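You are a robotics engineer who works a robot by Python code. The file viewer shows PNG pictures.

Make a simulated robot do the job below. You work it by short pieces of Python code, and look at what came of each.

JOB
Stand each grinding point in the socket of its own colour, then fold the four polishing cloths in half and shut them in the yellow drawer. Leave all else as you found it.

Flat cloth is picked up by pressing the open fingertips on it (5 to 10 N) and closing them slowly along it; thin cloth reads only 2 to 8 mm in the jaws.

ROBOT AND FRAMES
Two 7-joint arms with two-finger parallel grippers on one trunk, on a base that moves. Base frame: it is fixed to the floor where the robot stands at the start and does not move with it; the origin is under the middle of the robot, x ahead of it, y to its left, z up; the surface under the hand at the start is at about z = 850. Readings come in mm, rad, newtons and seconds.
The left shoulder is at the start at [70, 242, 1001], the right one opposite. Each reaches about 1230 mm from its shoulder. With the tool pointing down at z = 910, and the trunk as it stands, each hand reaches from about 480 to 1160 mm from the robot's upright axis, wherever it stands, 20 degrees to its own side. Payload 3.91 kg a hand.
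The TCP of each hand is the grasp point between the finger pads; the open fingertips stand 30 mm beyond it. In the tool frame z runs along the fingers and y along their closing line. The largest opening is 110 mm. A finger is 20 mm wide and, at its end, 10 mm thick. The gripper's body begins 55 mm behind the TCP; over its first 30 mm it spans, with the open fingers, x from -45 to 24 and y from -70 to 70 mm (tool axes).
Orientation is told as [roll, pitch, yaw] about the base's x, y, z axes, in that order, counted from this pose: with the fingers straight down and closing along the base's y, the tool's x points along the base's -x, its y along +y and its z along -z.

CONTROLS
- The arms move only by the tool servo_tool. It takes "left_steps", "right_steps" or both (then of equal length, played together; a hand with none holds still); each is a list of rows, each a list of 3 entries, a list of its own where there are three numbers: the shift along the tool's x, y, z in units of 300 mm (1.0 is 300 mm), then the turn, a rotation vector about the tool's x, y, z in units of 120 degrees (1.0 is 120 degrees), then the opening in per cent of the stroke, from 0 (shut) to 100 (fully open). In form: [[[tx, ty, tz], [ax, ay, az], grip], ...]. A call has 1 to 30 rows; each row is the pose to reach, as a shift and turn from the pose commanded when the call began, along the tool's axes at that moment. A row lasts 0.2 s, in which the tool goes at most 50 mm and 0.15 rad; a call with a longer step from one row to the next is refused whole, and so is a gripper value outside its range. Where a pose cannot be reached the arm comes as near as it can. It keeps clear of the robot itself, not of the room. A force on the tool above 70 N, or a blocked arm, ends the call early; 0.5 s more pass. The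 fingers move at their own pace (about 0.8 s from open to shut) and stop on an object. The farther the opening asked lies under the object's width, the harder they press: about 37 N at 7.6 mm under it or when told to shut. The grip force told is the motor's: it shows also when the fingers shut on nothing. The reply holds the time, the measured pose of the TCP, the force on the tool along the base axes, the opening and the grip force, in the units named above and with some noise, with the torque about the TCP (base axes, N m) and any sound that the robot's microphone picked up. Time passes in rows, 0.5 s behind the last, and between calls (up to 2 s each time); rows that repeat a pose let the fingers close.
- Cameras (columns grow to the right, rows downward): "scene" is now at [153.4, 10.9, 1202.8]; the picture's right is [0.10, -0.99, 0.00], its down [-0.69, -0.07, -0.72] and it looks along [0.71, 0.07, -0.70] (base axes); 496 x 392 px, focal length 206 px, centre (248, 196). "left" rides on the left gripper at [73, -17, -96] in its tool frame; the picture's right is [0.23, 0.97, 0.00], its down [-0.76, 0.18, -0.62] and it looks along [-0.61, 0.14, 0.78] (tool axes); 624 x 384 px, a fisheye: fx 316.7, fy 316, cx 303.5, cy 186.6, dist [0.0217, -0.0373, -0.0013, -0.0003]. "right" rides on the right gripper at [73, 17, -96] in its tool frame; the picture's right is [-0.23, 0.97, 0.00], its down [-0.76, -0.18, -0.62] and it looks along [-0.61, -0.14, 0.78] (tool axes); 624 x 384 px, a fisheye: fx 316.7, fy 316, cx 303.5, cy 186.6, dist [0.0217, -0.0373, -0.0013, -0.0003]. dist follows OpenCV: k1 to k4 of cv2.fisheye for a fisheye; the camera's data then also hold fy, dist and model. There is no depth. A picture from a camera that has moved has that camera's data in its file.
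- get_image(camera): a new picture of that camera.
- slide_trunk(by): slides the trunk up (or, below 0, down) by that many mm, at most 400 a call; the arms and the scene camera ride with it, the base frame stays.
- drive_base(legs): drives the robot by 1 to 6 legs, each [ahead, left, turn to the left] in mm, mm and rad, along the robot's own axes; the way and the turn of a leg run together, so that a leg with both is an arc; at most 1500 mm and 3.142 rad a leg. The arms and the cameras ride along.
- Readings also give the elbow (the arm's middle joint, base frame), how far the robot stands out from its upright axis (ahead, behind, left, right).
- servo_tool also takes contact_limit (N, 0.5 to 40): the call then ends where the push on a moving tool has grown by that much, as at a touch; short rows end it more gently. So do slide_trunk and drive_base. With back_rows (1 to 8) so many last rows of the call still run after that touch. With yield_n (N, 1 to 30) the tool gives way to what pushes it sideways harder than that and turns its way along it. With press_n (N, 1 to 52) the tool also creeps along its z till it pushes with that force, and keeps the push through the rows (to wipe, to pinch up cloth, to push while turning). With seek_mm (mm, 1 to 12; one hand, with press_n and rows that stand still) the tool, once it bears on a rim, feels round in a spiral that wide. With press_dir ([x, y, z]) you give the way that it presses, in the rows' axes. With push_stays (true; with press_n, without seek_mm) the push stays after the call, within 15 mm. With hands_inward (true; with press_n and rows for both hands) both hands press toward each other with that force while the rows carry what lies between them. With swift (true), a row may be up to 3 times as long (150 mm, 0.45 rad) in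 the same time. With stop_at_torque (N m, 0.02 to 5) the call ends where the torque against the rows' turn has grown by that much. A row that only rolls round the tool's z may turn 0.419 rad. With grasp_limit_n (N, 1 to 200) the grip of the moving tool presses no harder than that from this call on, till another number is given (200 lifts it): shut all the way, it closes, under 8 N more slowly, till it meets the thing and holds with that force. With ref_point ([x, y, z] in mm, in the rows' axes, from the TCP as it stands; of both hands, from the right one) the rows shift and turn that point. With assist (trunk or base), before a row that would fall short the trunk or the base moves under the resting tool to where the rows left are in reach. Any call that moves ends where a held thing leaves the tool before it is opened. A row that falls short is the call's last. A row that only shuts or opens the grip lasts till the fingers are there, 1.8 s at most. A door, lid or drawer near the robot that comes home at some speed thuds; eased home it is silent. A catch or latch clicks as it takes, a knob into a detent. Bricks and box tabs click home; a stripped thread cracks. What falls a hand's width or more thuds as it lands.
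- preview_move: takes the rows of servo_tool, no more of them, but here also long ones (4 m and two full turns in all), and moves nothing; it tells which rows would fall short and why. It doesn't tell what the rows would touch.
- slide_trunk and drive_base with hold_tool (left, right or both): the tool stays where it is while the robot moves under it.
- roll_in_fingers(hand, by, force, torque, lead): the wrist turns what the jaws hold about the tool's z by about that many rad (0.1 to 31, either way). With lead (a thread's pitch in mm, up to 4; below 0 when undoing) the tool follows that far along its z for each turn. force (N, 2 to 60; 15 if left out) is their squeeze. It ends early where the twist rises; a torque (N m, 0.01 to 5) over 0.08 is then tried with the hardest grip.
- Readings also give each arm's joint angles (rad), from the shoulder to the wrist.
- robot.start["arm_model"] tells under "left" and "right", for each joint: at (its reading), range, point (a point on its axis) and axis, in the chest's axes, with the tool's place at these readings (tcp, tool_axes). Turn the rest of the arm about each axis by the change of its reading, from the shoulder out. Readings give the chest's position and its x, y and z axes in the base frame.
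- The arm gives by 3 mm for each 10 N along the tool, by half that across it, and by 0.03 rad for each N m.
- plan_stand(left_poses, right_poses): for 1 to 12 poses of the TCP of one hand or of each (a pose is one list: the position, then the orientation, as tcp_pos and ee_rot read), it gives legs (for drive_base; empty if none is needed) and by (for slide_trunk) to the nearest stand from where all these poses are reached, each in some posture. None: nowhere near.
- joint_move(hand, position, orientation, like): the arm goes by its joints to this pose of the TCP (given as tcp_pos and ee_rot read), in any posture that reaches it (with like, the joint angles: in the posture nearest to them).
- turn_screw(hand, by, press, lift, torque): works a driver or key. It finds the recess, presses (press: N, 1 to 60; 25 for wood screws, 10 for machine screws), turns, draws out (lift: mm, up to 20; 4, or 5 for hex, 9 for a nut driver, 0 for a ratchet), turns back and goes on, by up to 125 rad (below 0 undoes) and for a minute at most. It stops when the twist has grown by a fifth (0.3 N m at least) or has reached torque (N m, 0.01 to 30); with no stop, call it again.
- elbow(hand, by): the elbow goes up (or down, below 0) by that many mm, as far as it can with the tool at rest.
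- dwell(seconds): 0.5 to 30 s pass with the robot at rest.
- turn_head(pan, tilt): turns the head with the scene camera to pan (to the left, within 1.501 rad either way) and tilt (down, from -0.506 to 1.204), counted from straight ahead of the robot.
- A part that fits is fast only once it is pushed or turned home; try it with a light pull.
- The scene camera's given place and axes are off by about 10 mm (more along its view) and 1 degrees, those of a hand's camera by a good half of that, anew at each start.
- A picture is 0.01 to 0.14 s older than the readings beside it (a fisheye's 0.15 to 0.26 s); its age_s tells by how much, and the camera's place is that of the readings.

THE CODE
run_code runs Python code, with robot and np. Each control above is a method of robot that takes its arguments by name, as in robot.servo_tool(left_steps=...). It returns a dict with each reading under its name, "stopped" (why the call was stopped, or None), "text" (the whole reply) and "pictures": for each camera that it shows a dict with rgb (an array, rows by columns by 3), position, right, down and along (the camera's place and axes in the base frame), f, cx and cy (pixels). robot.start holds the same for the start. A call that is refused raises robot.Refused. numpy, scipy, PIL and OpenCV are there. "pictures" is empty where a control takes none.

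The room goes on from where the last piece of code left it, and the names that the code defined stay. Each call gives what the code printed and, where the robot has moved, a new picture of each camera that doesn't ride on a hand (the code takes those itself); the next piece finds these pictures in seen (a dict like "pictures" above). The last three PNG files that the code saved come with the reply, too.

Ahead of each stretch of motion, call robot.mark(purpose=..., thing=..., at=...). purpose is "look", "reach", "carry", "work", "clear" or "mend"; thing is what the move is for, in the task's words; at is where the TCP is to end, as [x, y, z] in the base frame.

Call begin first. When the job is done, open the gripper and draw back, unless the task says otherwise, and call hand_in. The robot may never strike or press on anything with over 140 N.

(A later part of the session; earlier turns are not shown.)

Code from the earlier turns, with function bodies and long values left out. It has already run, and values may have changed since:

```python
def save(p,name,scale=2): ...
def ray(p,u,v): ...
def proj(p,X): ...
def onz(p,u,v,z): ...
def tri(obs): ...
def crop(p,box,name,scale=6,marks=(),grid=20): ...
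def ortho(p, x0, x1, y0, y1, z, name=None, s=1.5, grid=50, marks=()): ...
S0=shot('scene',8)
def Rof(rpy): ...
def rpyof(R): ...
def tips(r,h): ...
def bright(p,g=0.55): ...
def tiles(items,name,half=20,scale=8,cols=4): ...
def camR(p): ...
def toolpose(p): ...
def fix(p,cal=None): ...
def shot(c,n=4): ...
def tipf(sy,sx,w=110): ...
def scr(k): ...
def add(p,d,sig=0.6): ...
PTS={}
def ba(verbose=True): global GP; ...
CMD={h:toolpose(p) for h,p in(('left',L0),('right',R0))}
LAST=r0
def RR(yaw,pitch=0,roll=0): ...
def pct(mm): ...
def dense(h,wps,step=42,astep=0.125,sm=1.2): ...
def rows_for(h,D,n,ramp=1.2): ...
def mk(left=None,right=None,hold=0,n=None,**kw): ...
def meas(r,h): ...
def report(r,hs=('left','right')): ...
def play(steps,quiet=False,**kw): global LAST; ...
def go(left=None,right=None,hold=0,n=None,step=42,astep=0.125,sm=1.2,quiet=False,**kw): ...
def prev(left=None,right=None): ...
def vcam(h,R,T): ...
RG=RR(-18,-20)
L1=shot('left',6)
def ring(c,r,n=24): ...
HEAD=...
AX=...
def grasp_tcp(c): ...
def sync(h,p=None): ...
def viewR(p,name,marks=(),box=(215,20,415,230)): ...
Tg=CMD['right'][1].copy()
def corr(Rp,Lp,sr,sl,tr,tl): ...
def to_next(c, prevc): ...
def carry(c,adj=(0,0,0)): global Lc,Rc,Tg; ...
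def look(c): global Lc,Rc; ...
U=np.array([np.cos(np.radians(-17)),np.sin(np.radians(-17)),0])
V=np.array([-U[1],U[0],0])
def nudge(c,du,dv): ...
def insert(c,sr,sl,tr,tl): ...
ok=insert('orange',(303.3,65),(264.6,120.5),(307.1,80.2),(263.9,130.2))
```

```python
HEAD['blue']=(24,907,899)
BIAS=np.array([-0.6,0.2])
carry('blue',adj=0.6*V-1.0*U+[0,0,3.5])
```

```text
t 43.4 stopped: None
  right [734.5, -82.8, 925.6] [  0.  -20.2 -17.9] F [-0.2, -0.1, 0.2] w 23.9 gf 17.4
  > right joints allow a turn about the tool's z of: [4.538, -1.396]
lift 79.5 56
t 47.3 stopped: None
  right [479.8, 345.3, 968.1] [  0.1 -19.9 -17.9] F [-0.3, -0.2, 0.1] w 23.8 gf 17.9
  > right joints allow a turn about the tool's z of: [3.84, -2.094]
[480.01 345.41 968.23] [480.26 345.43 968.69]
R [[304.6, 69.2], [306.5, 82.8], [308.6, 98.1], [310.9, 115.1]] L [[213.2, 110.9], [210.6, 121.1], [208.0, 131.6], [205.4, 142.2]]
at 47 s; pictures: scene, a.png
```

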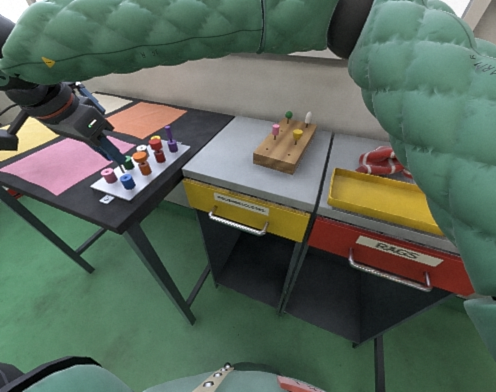

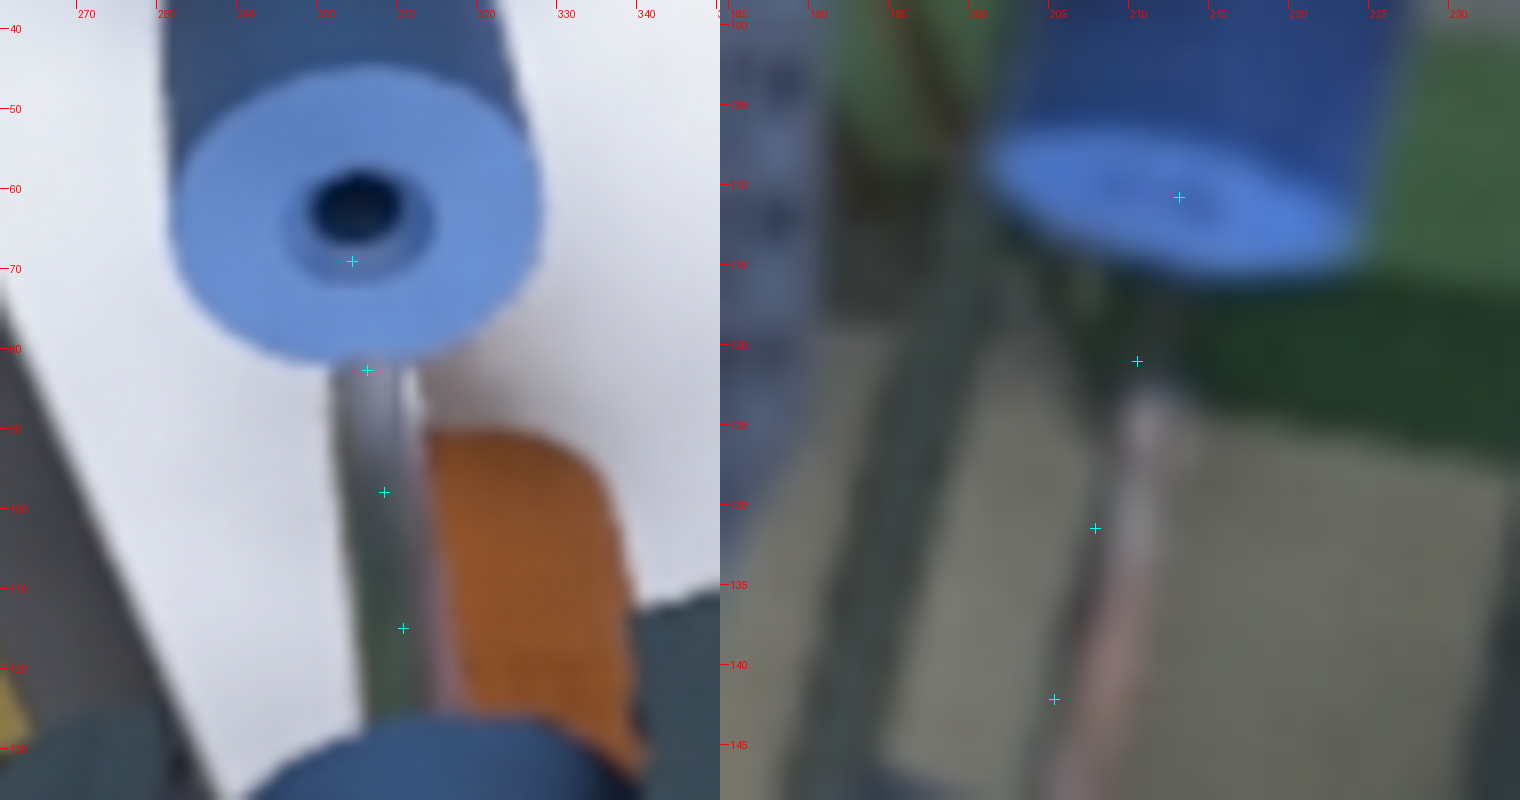

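```python
Tg[2]=926.0
ok=insert('blue',(305.2,64.5),(213.0,111.0),(307.4,84),(211.8,122.8))
if ok:
    AX['yellow']=PTS['h_yellow'][:2]+[-.8,1.0]
    Rn=to_next('yellow','blue')
```

```text
socket [486.9 343.8 891.5] [array([-0.3,  2.3]), array([-0.7, -0.9])] tip [488.9 342.7 905. ] [array([-0.2,  1.6]), array([-0.5, -0.6])]
corr [ -2.04   1.09 -13.55]
t 50.2 stopped: stopped in row 12 (right hand): the force on the tool changed by as much as was asked; the commanded pose now lies on the row's line, as far along as the tool got
  right [478.3, 346.2, 927.8] [  0.2 -20.1 -18. ] F [0.4, 0.4, -0.2] w 23.8 gf 18.0
  > right joints allow a turn about the tool's z of: [3.84, -2.094]
  > stopped in row 12 (right hand): the force on the tool changed by as much as was asked; the commanded pose now lies on the row's line, as far along as the tool got
seat above grasp height 1.8
t 54.8 stopped: None
  right [682.5, -63.4, 931.0] [  0.1 -20.  -17.9] F [0.5, -0.1, 0.2] w 43.7 gf 0.0
  > right joints allow a turn about the tool's z of: [4.363, -1.571]
[682.52 -63.39 931.01] [  0.1  -19.96 -17.88] cmd [682.59 -63.11 932.19]
at 55 s; pictures: scene, b.png, a.png
```

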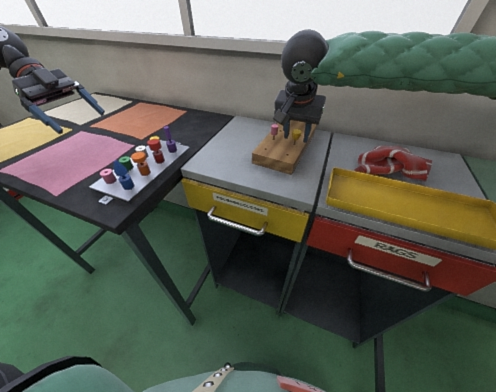

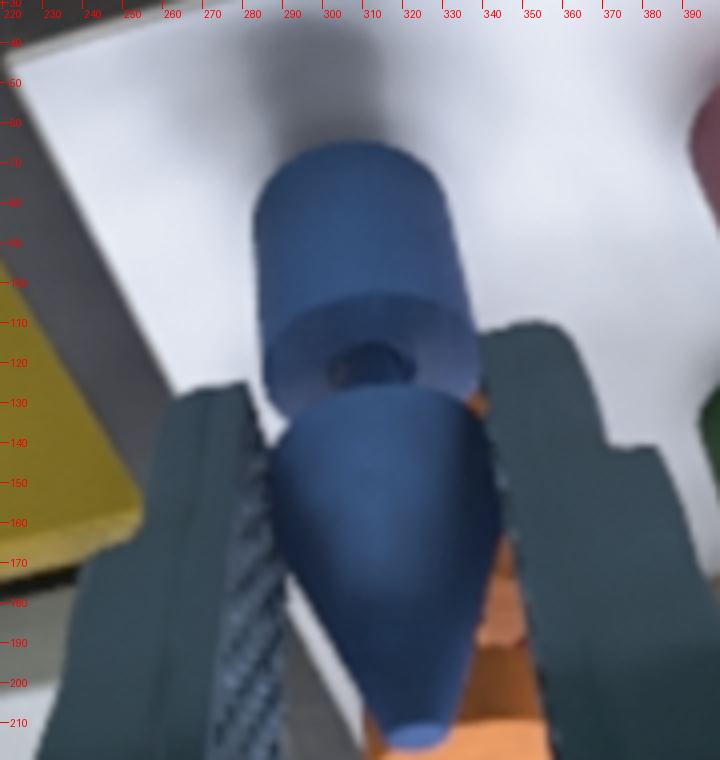

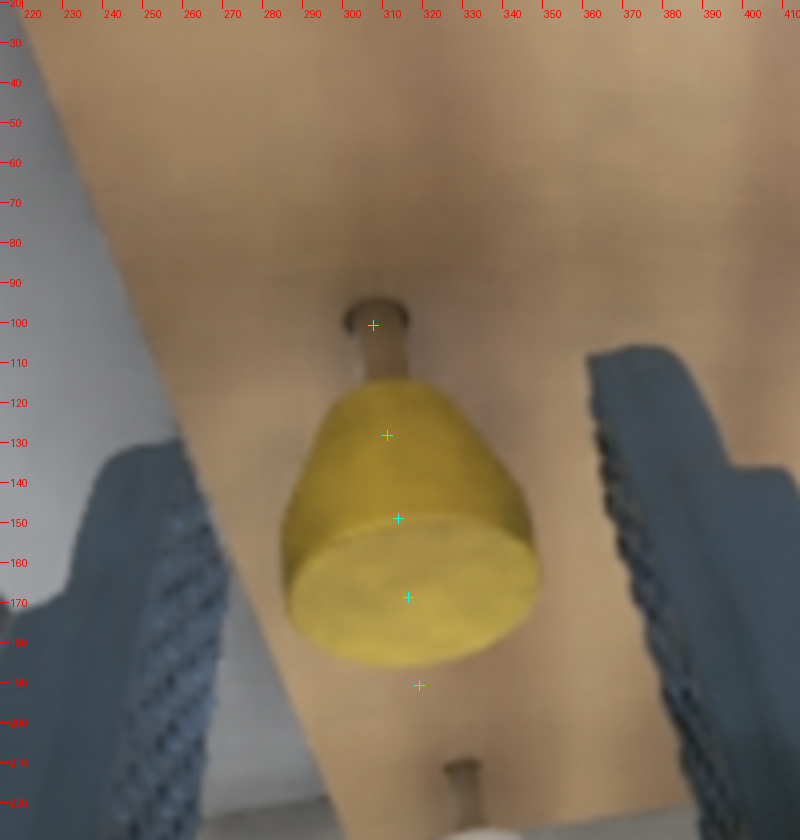

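```python
BIAS=np.array([-0.8,0.4])
carry('yellow',adj=0.3*V)
Tg[2]=meas(LAST,'right')[1][2]-41
```

```text
t 56.3 stopped: None
  right [682.8, -62.7, 931.2] [ -0.3 -19.8 -17.8] F [0.3, 0.0, 0.2] w 24.7 gf 17.4
  > right joints allow a turn about the tool's z of: [4.363, -1.571]
lift 56 86.5
t 59.7 stopped: None
  right [665.3, 352.2, 972.3] [ -0.3 -19.9 -17.8] F [0.0, -0.1, 0.1] w 24.5 gf 17.9
  > right joints allow a turn about the tool's z of: [4.189, -1.745]
[665.41 352.16 972.37] [665.76 351.16 973.19]
R [[301.6, 60.4], [303.2, 73.5], [305.0, 88.1], [307.0, 104.5]] L [[385.7, 127.9], [384.4, 139.7], [382.9, 151.8], [381.3, 164.1]]
at 60 s; pictures: scene, a.png
```

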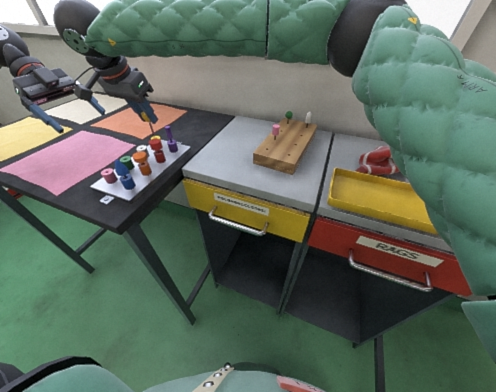

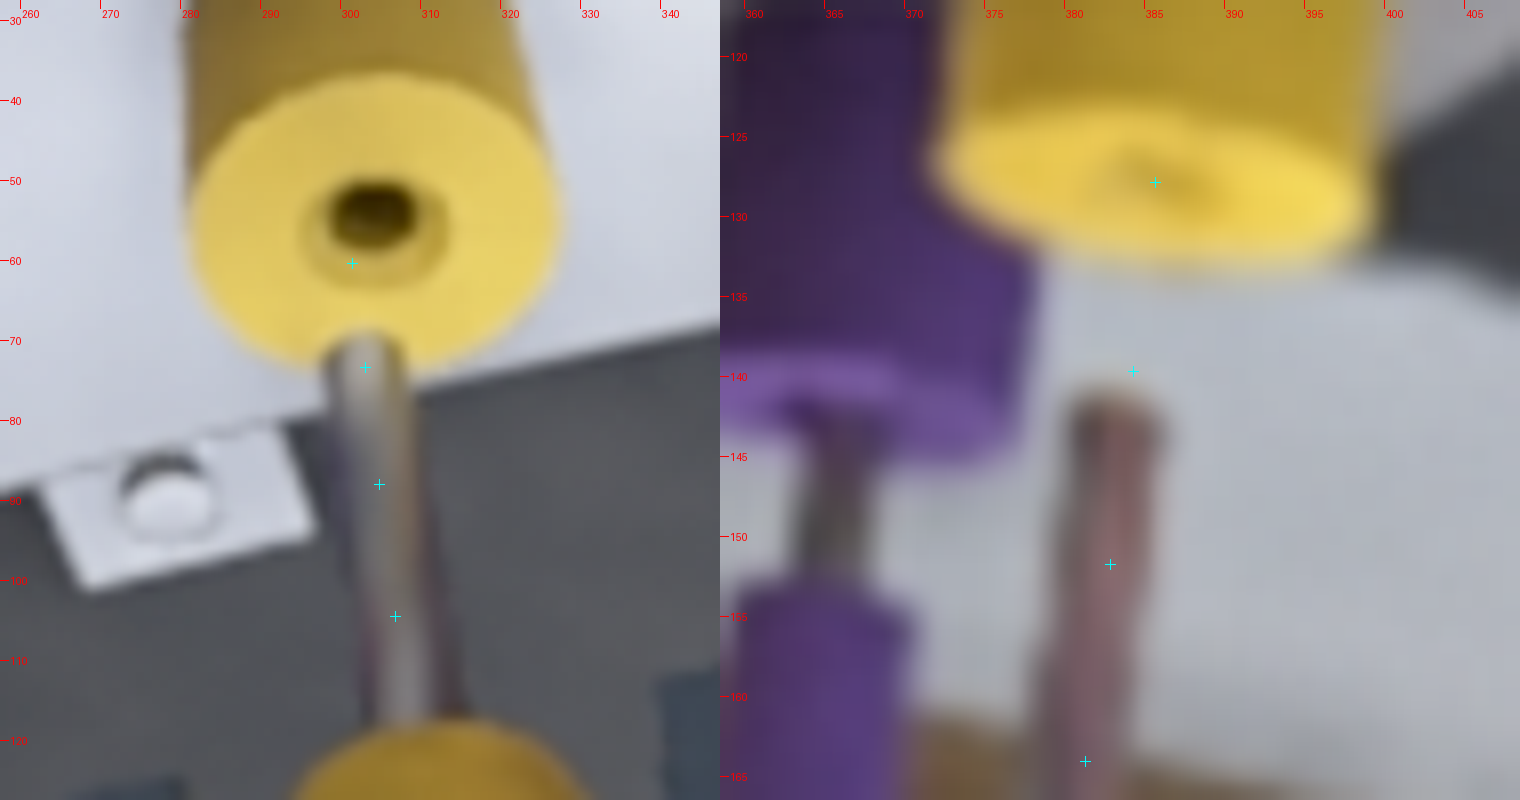

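```python
ok=insert('yellow',(304.4,56.4),(385.5,128),(303.3,72.8),(383.4,141.2))
if ok:
    AX['white']=PTS['h_white'][:2]+[-.8,1.2]
    Rn=to_next('white','yellow')
```

```text
socket [668.8 352.3 892.5] [array([0.5, 1.3]), array([-0.6, -0.6])] tip [668.7 350.4 905.5] [array([0.2, 0.6]), array([-0.3, -0.3])]
corr [  0.07   1.91 -13.01]
t 62.8 stopped: stopped in row 12 (right hand): the force on the tool changed by as much as was asked; the commanded pose now lies on the row's line, as far along as the tool got
  right [665.5, 352.8, 932.7] [ -0.1 -19.7 -17.9] F [0.1, -1.3, -0.4] w 24.5 gf 17.7
  > right joints allow a turn about the tool's z of: [4.189, -1.745]
  > stopped in row 12 (right hand): the force on the tool changed by as much as was asked; the commanded pose now lies on the row's line, as far along as the tool got
seat above grasp height 1.5
t 67.3 stopped: None
  right [791.3, -104.0, 928.7] [  0.  -20.1 -17.9] F [0.0, -0.4, 0.0] w 34.6 gf 0.1
  > right joints allow a turn about the tool's z of: [4.712, -1.396]
[ 791.51 -104.01  928.7 ] [ -0.03 -20.11 -17.86] cmd [ 792.29 -104.38  929.19]
at 67 s; pictures: scene, b.png, a.png
```

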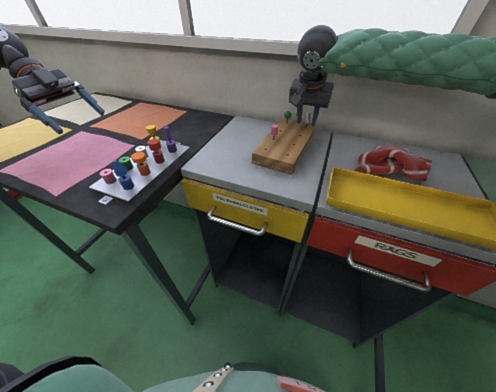

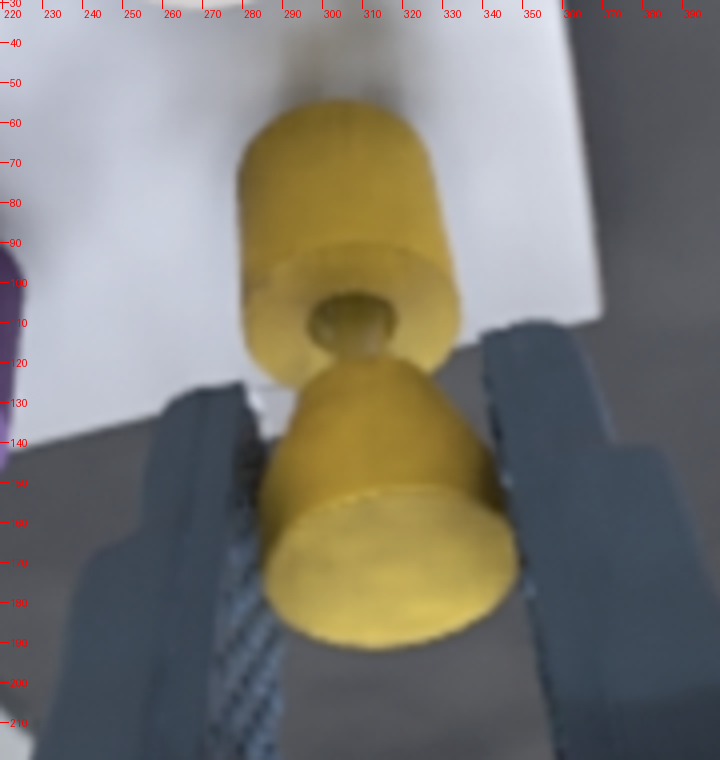

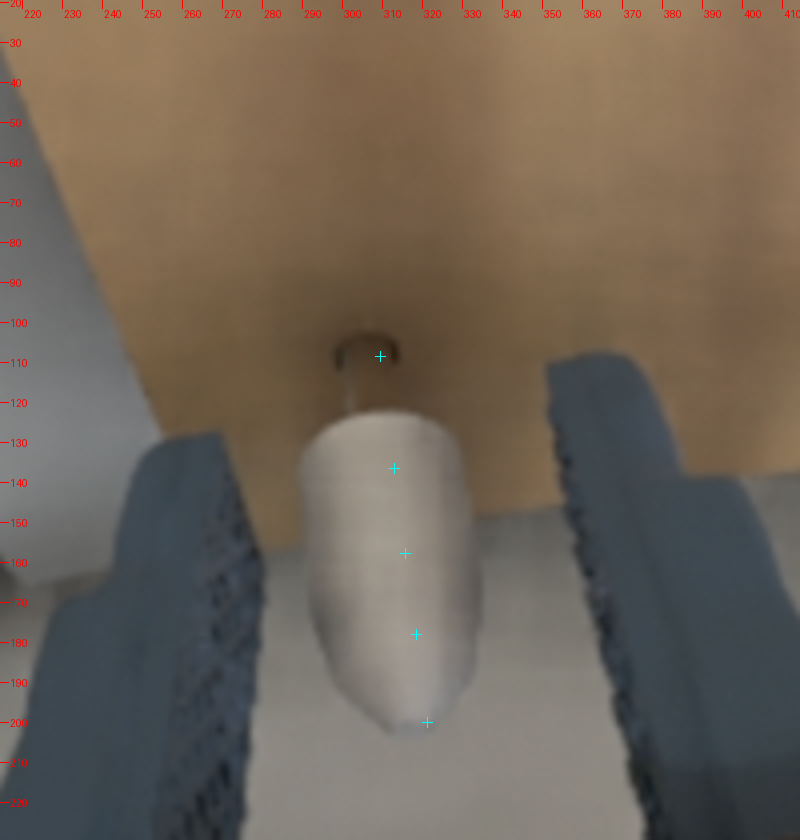

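```python
BIAS=np.array([-0.8,0.8])
carry('white',adj=-1.5*V)
Tg[2]=meas(LAST,'right')[1][2]-41
```

```text
t 68.5 stopped: None
  right [791.8, -105.2, 929.1] [ -0.2 -20.  -17.8] F [0.3, -0.3, 0.3] w 16.9 gf 17.0
  > right joints allow a turn about the tool's z of: [4.712, -1.396]
lift 56 86.5
t 72.5 stopped: None
  right [608.8, 369.1, 969.8] [  0.2 -20.1 -18.1] F [0.2, -0.1, 0.0] w 16.7 gf 18.0
  > right joints allow a turn about the tool's z of: [4.189, -1.745]
[609.09 369.14 969.87] [608.88 368.25 970.19]
R [[300.5, 65.5], [302.3, 79.0], [304.3, 94.0], [306.5, 110.9]] L [[328.1, 113.9], [326.1, 126.0], [324.0, 138.4], [321.9, 151.1]]
at 72 s; pictures: scene, a.png
```

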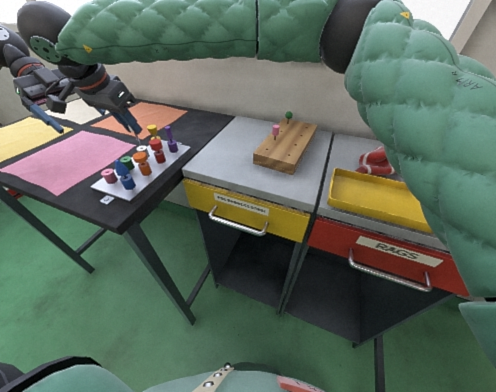

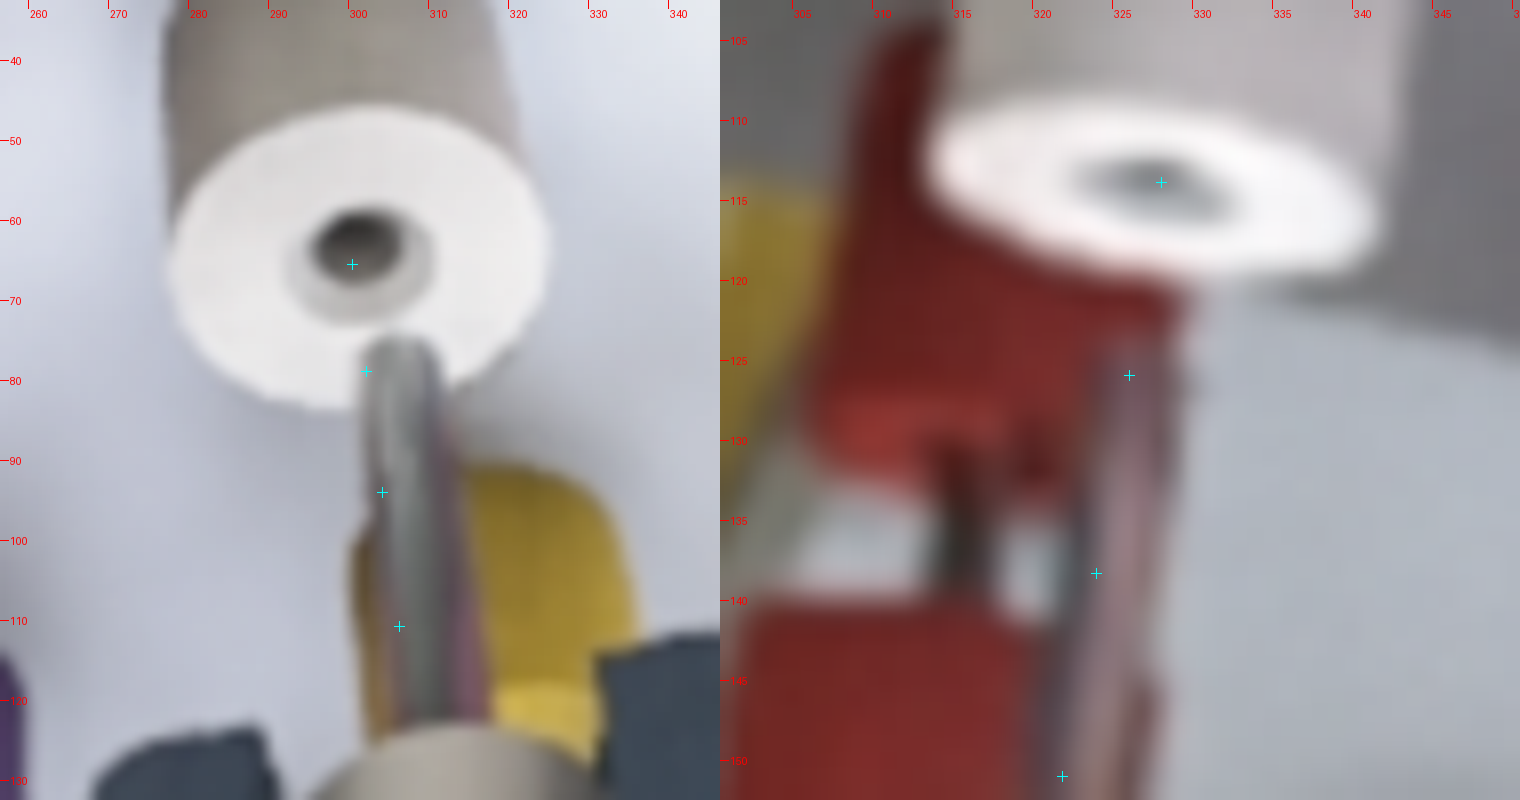

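```python
ok=insert('white',(301.3,65.4),(327.6,114.3),(306.3,78),(326.7,124.3))
if ok:
    AX['green']=np.array([820.5,-46.0])
    Rn=to_next('green','white')
```

```text
socket [614.6 366.4 892.7] [array([-0., -0.]), array([0., 0.])] tip [615.7 367.7 903.2] [array([-0.1, -0.6]), array([0.2, 0.3])]
corr [ -1.1   -1.36 -10.54]
t 75.5 stopped: stopped in row 12 (right hand): the force on the tool changed by as much as was asked; the commanded pose now lies on the row's line, as far along as the tool got
  right [608.1, 368.1, 931.1] [  0.2 -20.1 -18.1] F [0.0, 0.2, -0.1] w 16.7 gf 18.7
  > right joints allow a turn about the tool's z of: [4.189, -1.745]
  > stopped in row 12 (right hand): the force on the tool changed by as much as was asked; the commanded pose now lies on the row's line, as far along as the tool got
seat above grasp height 2.4
t 80.1 stopped: None
  right [814.7, -45.1, 930.3] [  0.2 -20.1 -18. ] F [0.2, -0.2, 0.2] w 41.8 gf 0.0
  > right joints allow a turn about the tool's z of: [4.712, -1.396]
[814.87 -44.9  930.27] [  0.16 -20.06 -17.98] cmd [815.59 -44.4  930.19]
at 80 s; pictures: scene, b.png, a.png
```

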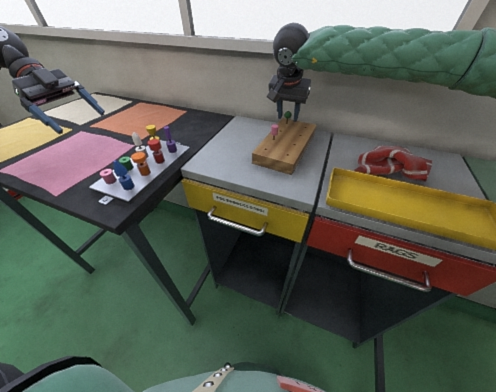

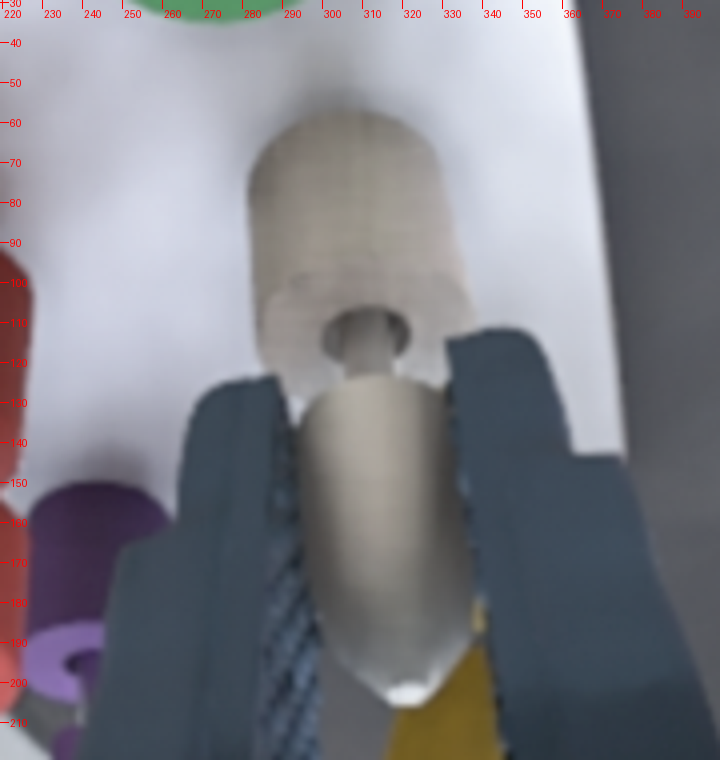

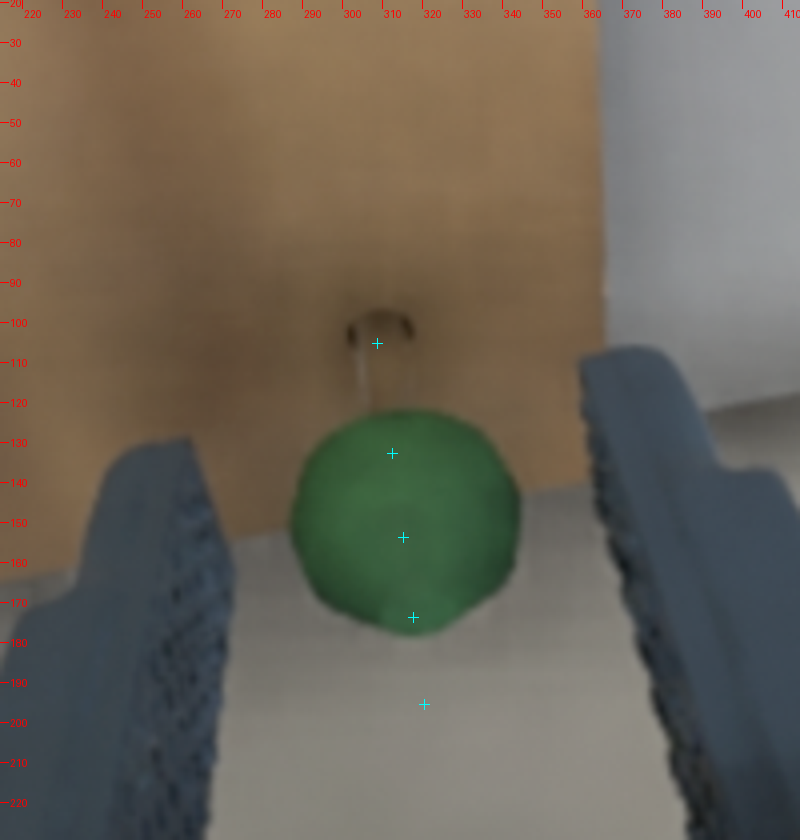

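```python
BIAS=np.array([-0.6,0.2])
carry('green',adj=0.3*V)
Tg[2]=meas(LAST,'right')[1][2]-41
```

```text
t 81.6 stopped: None
  right [815.6, -44.3, 930.4] [ -0.2 -19.9 -17.9] F [0.0, 0.1, 0.2] w 23.4 gf 18.3
  > right joints allow a turn about the tool's z of: [4.712, -1.396]
lift 56 73.5
t 85.4 stopped: None
  right [553.7, 385.1, 970.6] [ -0.2 -20.  -17.9] F [0.3, 0.1, 0.0] w 23.4 gf 18.5
  > right joints allow a turn about the tool's z of: [4.014, -1.92]
[553.76 385.04 970.64] [553.76 383.98 971.19]
R [[302.0, 63.8], [303.7, 77.2], [305.5, 92.1], [307.6, 108.8]] L [[265.9, 100.9], [263.2, 113.0], [260.4, 125.5], [257.7, 138.2]]
at 85 s; pictures: scene, a.png
```

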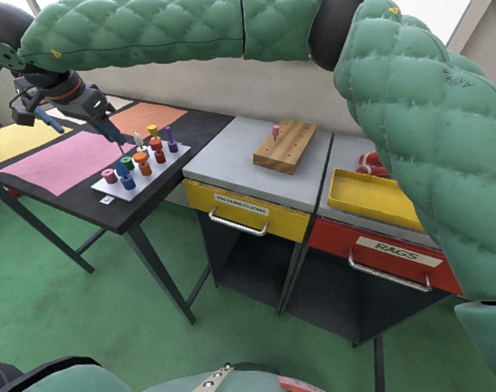

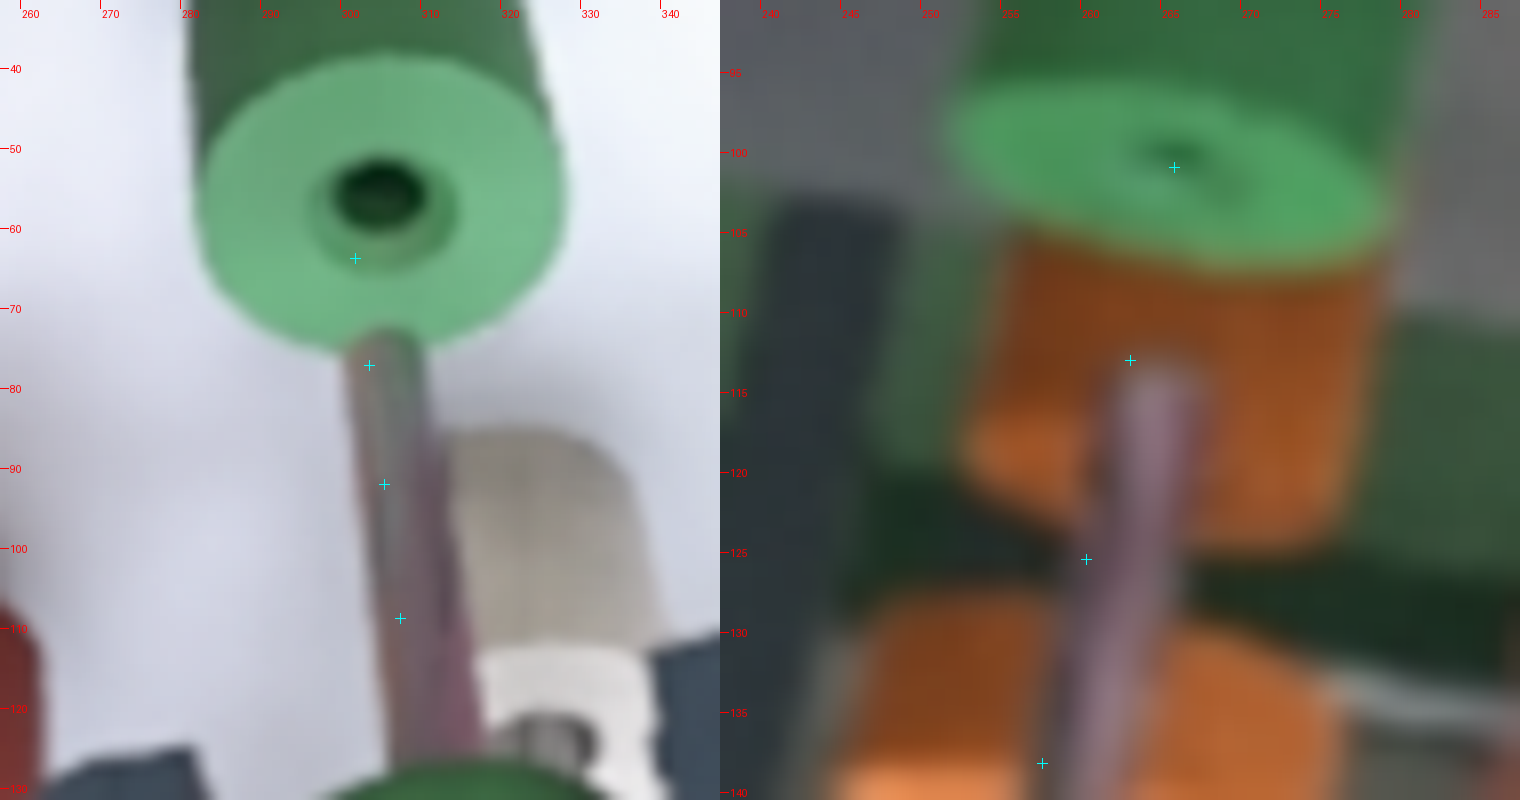

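```python
ok=insert('green',(305.3,58),(265.6,101.3),(305.8,76),(264.9,113.6))
if ok:
    AX['pink']=PTS['h_pink'][:2]+[-.8,.6]
    Rn=to_next('pink','green')
```

```text
socket [558.5 384.6 892.1] [array([-0.1,  3. ]), array([-1.2, -1.4])] tip [560.4 382.8 903.8] [array([-0. ,  1.9]), array([-0.7, -0.9])]
corr [ -1.89   1.84 -11.73]
t 87.1 stopped: stopped in row 6 (right hand): the force on the tool changed by as much as was asked; the commanded pose now lies on the row's line, as far along as the tool got
  right [551.9, 386.0, 957.2] [ -0.2 -20.  -17.9] F [0.1, -0.5, -0.1] w 23.4 gf 18.2
  > right joints allow a turn about the tool's z of: [4.014, -1.92]
  > stopped in row 6 (right hand): the force on the tool changed by as much as was asked; the commanded pose now lies on the row's line, as far along as the tool got
seat above grasp height 27.8
[551.93 385.96 957.38] [551.9 386.  957.2]
R [[304.1, 81.7], [306.0, 96.9], [308.1, 113.8], [310.4, 132.7]] L [[266.1, 100.8], [263.3, 112.9], [260.6, 125.4], [257.8, 138.1]]
at 87 s; pictures: scene, b.png, a.png
```

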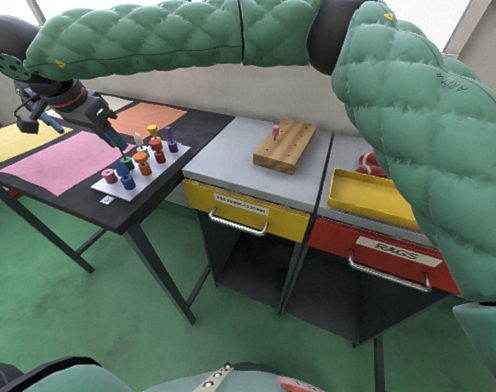

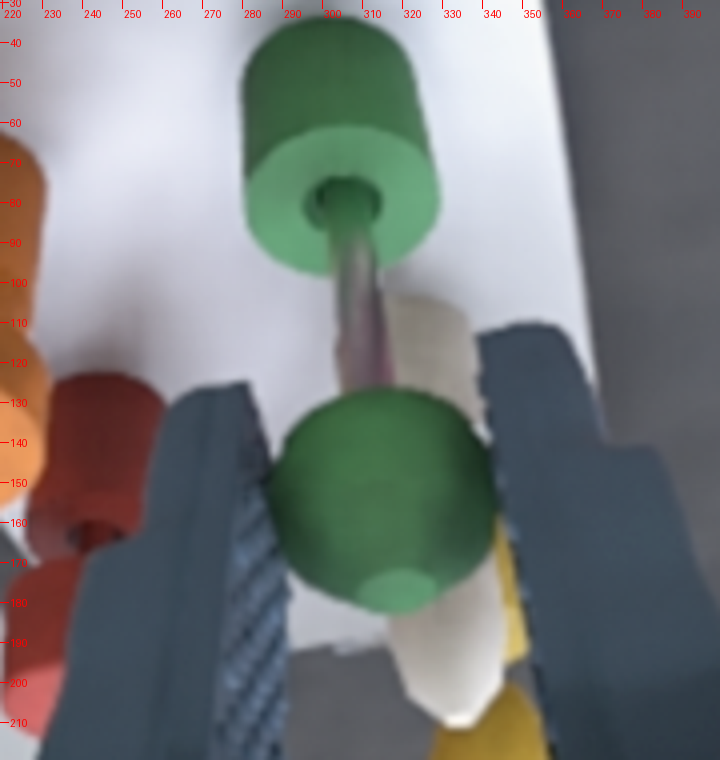

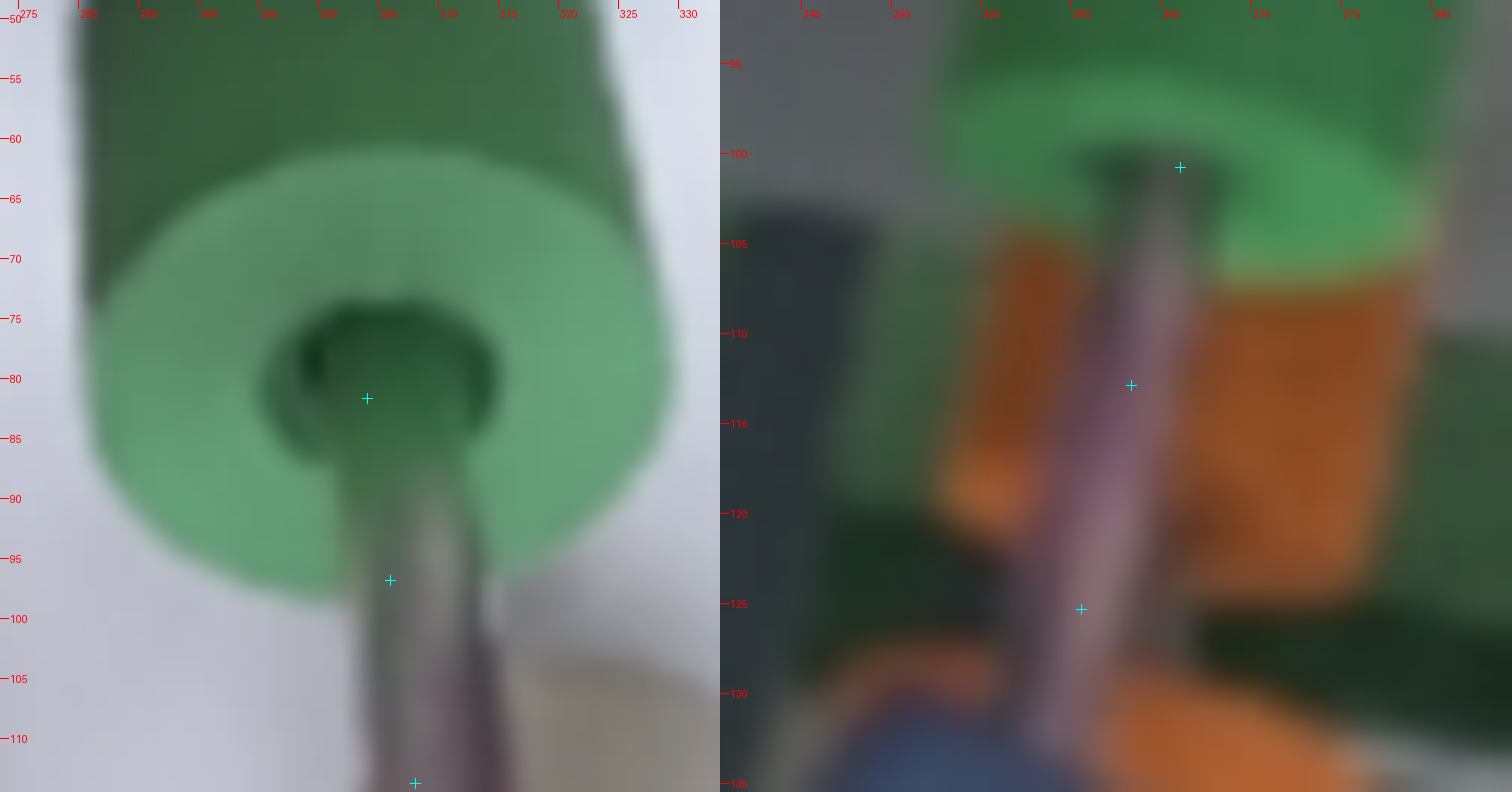

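```python
ok=nudge('green',0.5,-0.7)
if ok:
    AX['pink']=PTS['h_pink'][:2]+[-.8,.6]
    Rn=to_next('pink','green')
else: look('green')
```

```text
t 89.9 stopped: stopped in row 11 (right hand): the force on the tool changed by as much as was asked; the commanded pose now lies on the row's line, as far along as the tool got
  right [552.4, 385.7, 932.5] [ -0.2 -19.9 -17.9] F [0.3, 0.1, -0.2] w 23.4 gf 18.6
  > right joints allow a turn about the tool's z of: [4.014, -1.92]
  > stopped in row 11 (right hand): the force on the tool changed by as much as was asked; the commanded pose now lies on the row's line, as far along as the tool got
seat above grasp height 2.8
t 94.0 stopped: None
  right [703.0, -3.3, 928.2] [  0.3 -20.1 -18. ] F [0.2, 0.0, 0.0] w 38.3 gf 0.0
  > right joints allow a turn about the tool's z of: [4.363, -1.571]
[703.18  -3.38 928.17] [  0.33 -20.09 -18.01] cmd [704.18  -2.21 929.69]
at 94 s; pictures: scene, b.png, a.png
```

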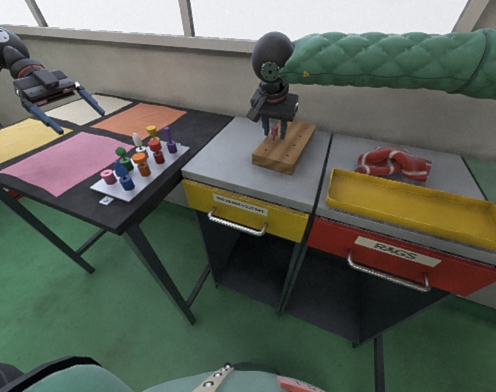

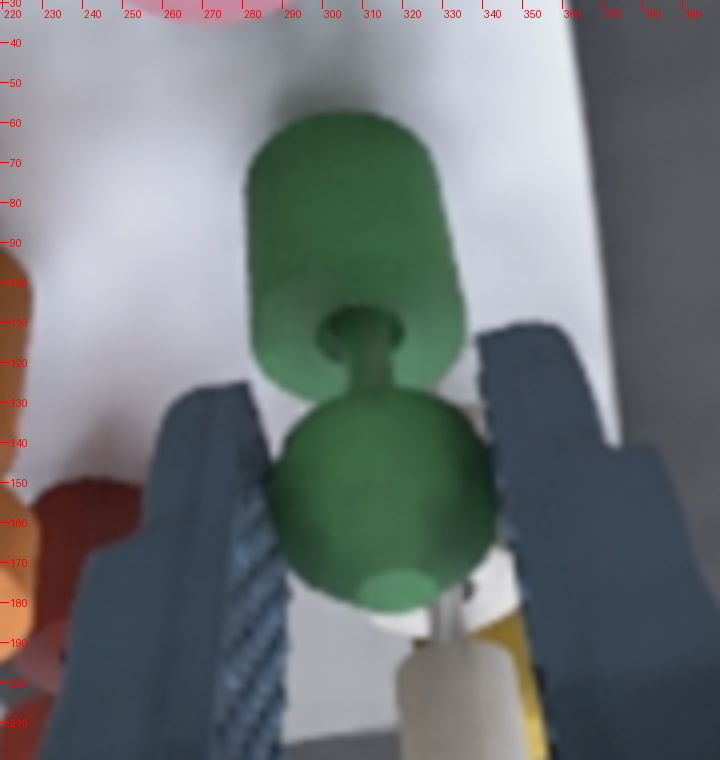

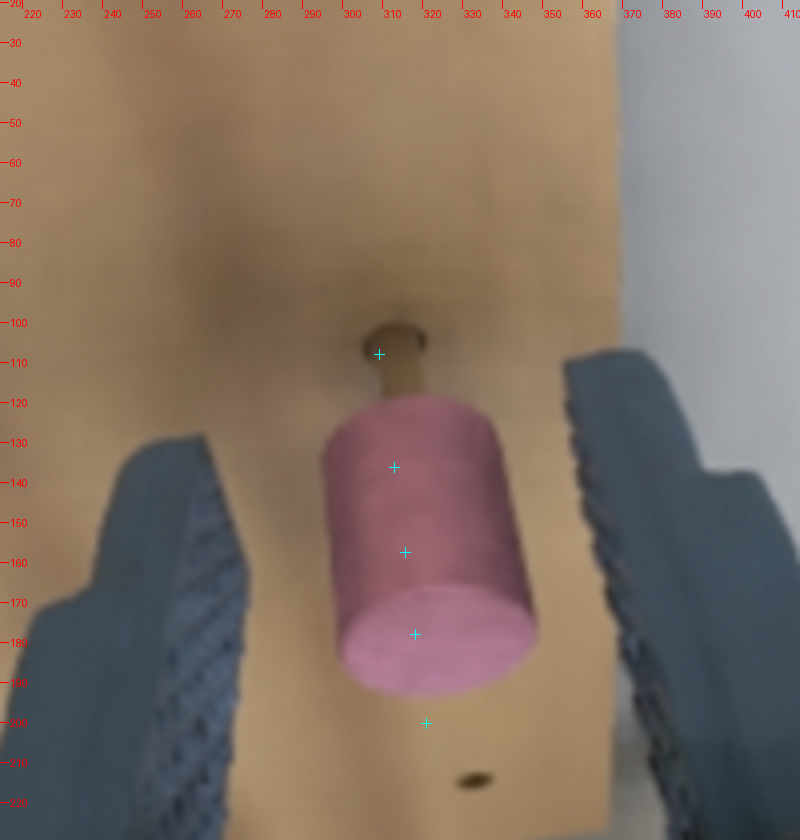

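```python
BIAS=np.array([-1.2,0.6])
carry('pink',adj=1.6*V)
Tg[2]=meas(LAST,'right')[1][2]-41
```

```text
t 95.2 stopped: None
  right [703.5, -1.1, 928.8] [  0.  -20.  -18.3] F [0.4, 0.0, -0.2] w 19.3 gf 16.9
  > right joints allow a turn about the tool's z of: [4.363, -1.571]
lift 56 67.5
t 98.6 stopped: None
  right [497.7, 400.3, 970.3] [  0.4 -20.2 -18.4] F [0.1, -0.1, -0.1] w 19.1 gf 17.7
  > right joints allow a turn about the tool's z of: [3.84, -1.92]
[497.95 400.3  970.36] [498.37 400.61 970.69]
R [[302.9, 64.2], [304.9, 77.6], [307.1, 92.5], [309.6, 109.3]] L [[205.1, 90.1], [201.7, 102.0], [198.4, 114.2], [195.1, 126.7]]
at 99 s; pictures: scene, a.png
```

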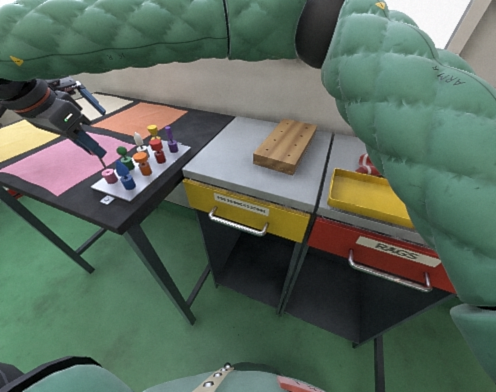

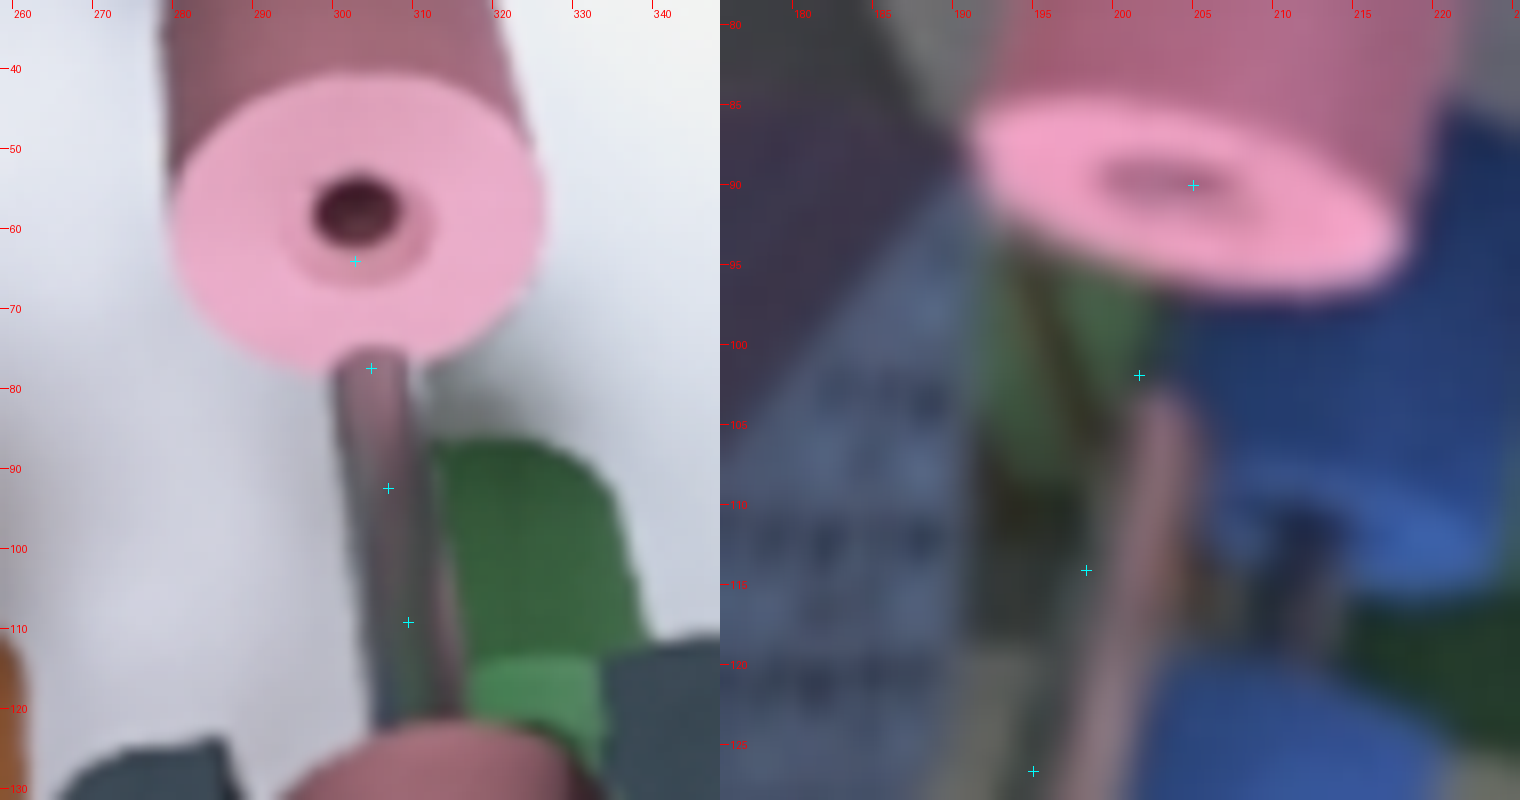

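```python
ok=insert('pink',(303.1,60),(204.7,90.7),(305.7,78.5),(202.8,103))
```

```text
socket [503.2 399.  891.8] [array([-0.4,  2.3]), array([-0.8, -1.1])] tip [505.2 398.3 904.5] [array([-0.1,  0.9]), array([-0.3, -0.4])]
corr [ -1.98   0.7  -12.66]
t 101.7 stopped: stopped in row 12 (right hand): the force on the tool changed by as much as was asked; the commanded pose now lies on the row's line, as far along as the tool got
  right [496.4, 401.1, 930.6] [  0.5 -20.3 -18.5] F [0.9, 0.4, 2.3] w 18.9 gf 17.9
  > right joints allow a turn about the tool's z of: [3.84, -1.92]
  > stopped in row 12 (right hand): the force on the tool changed by as much as was asked; the commanded pose now lies on the row's line, as far along as the tool got
seat above grasp height 1.4
at 102 s; pictures: scene, b.png
```

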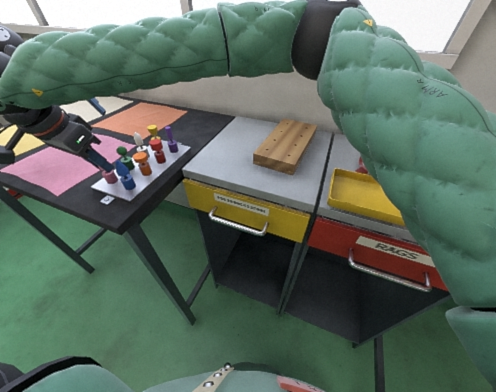

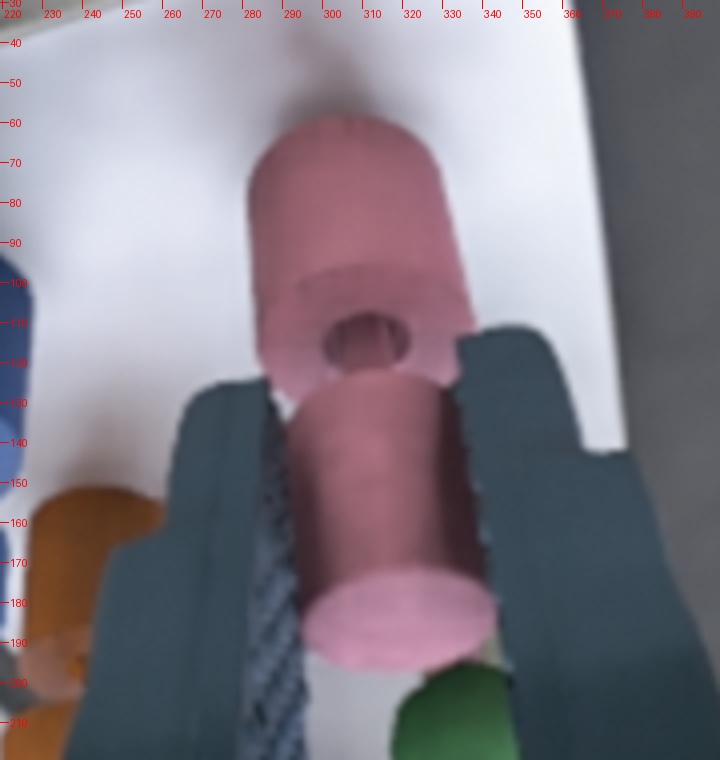

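```python
crop(S0,(170,160,330,260),'a.png',8,grid=10)
crop(bright(L1,.8),(255,100,325,185),'b.png',12,grid=5)
ortho(fix(S0),250,1250,-300,1050,852,'c.png',s=1,grid=100)
```

```text
at 102 s; pictures: a.png, b.png, c.png
```

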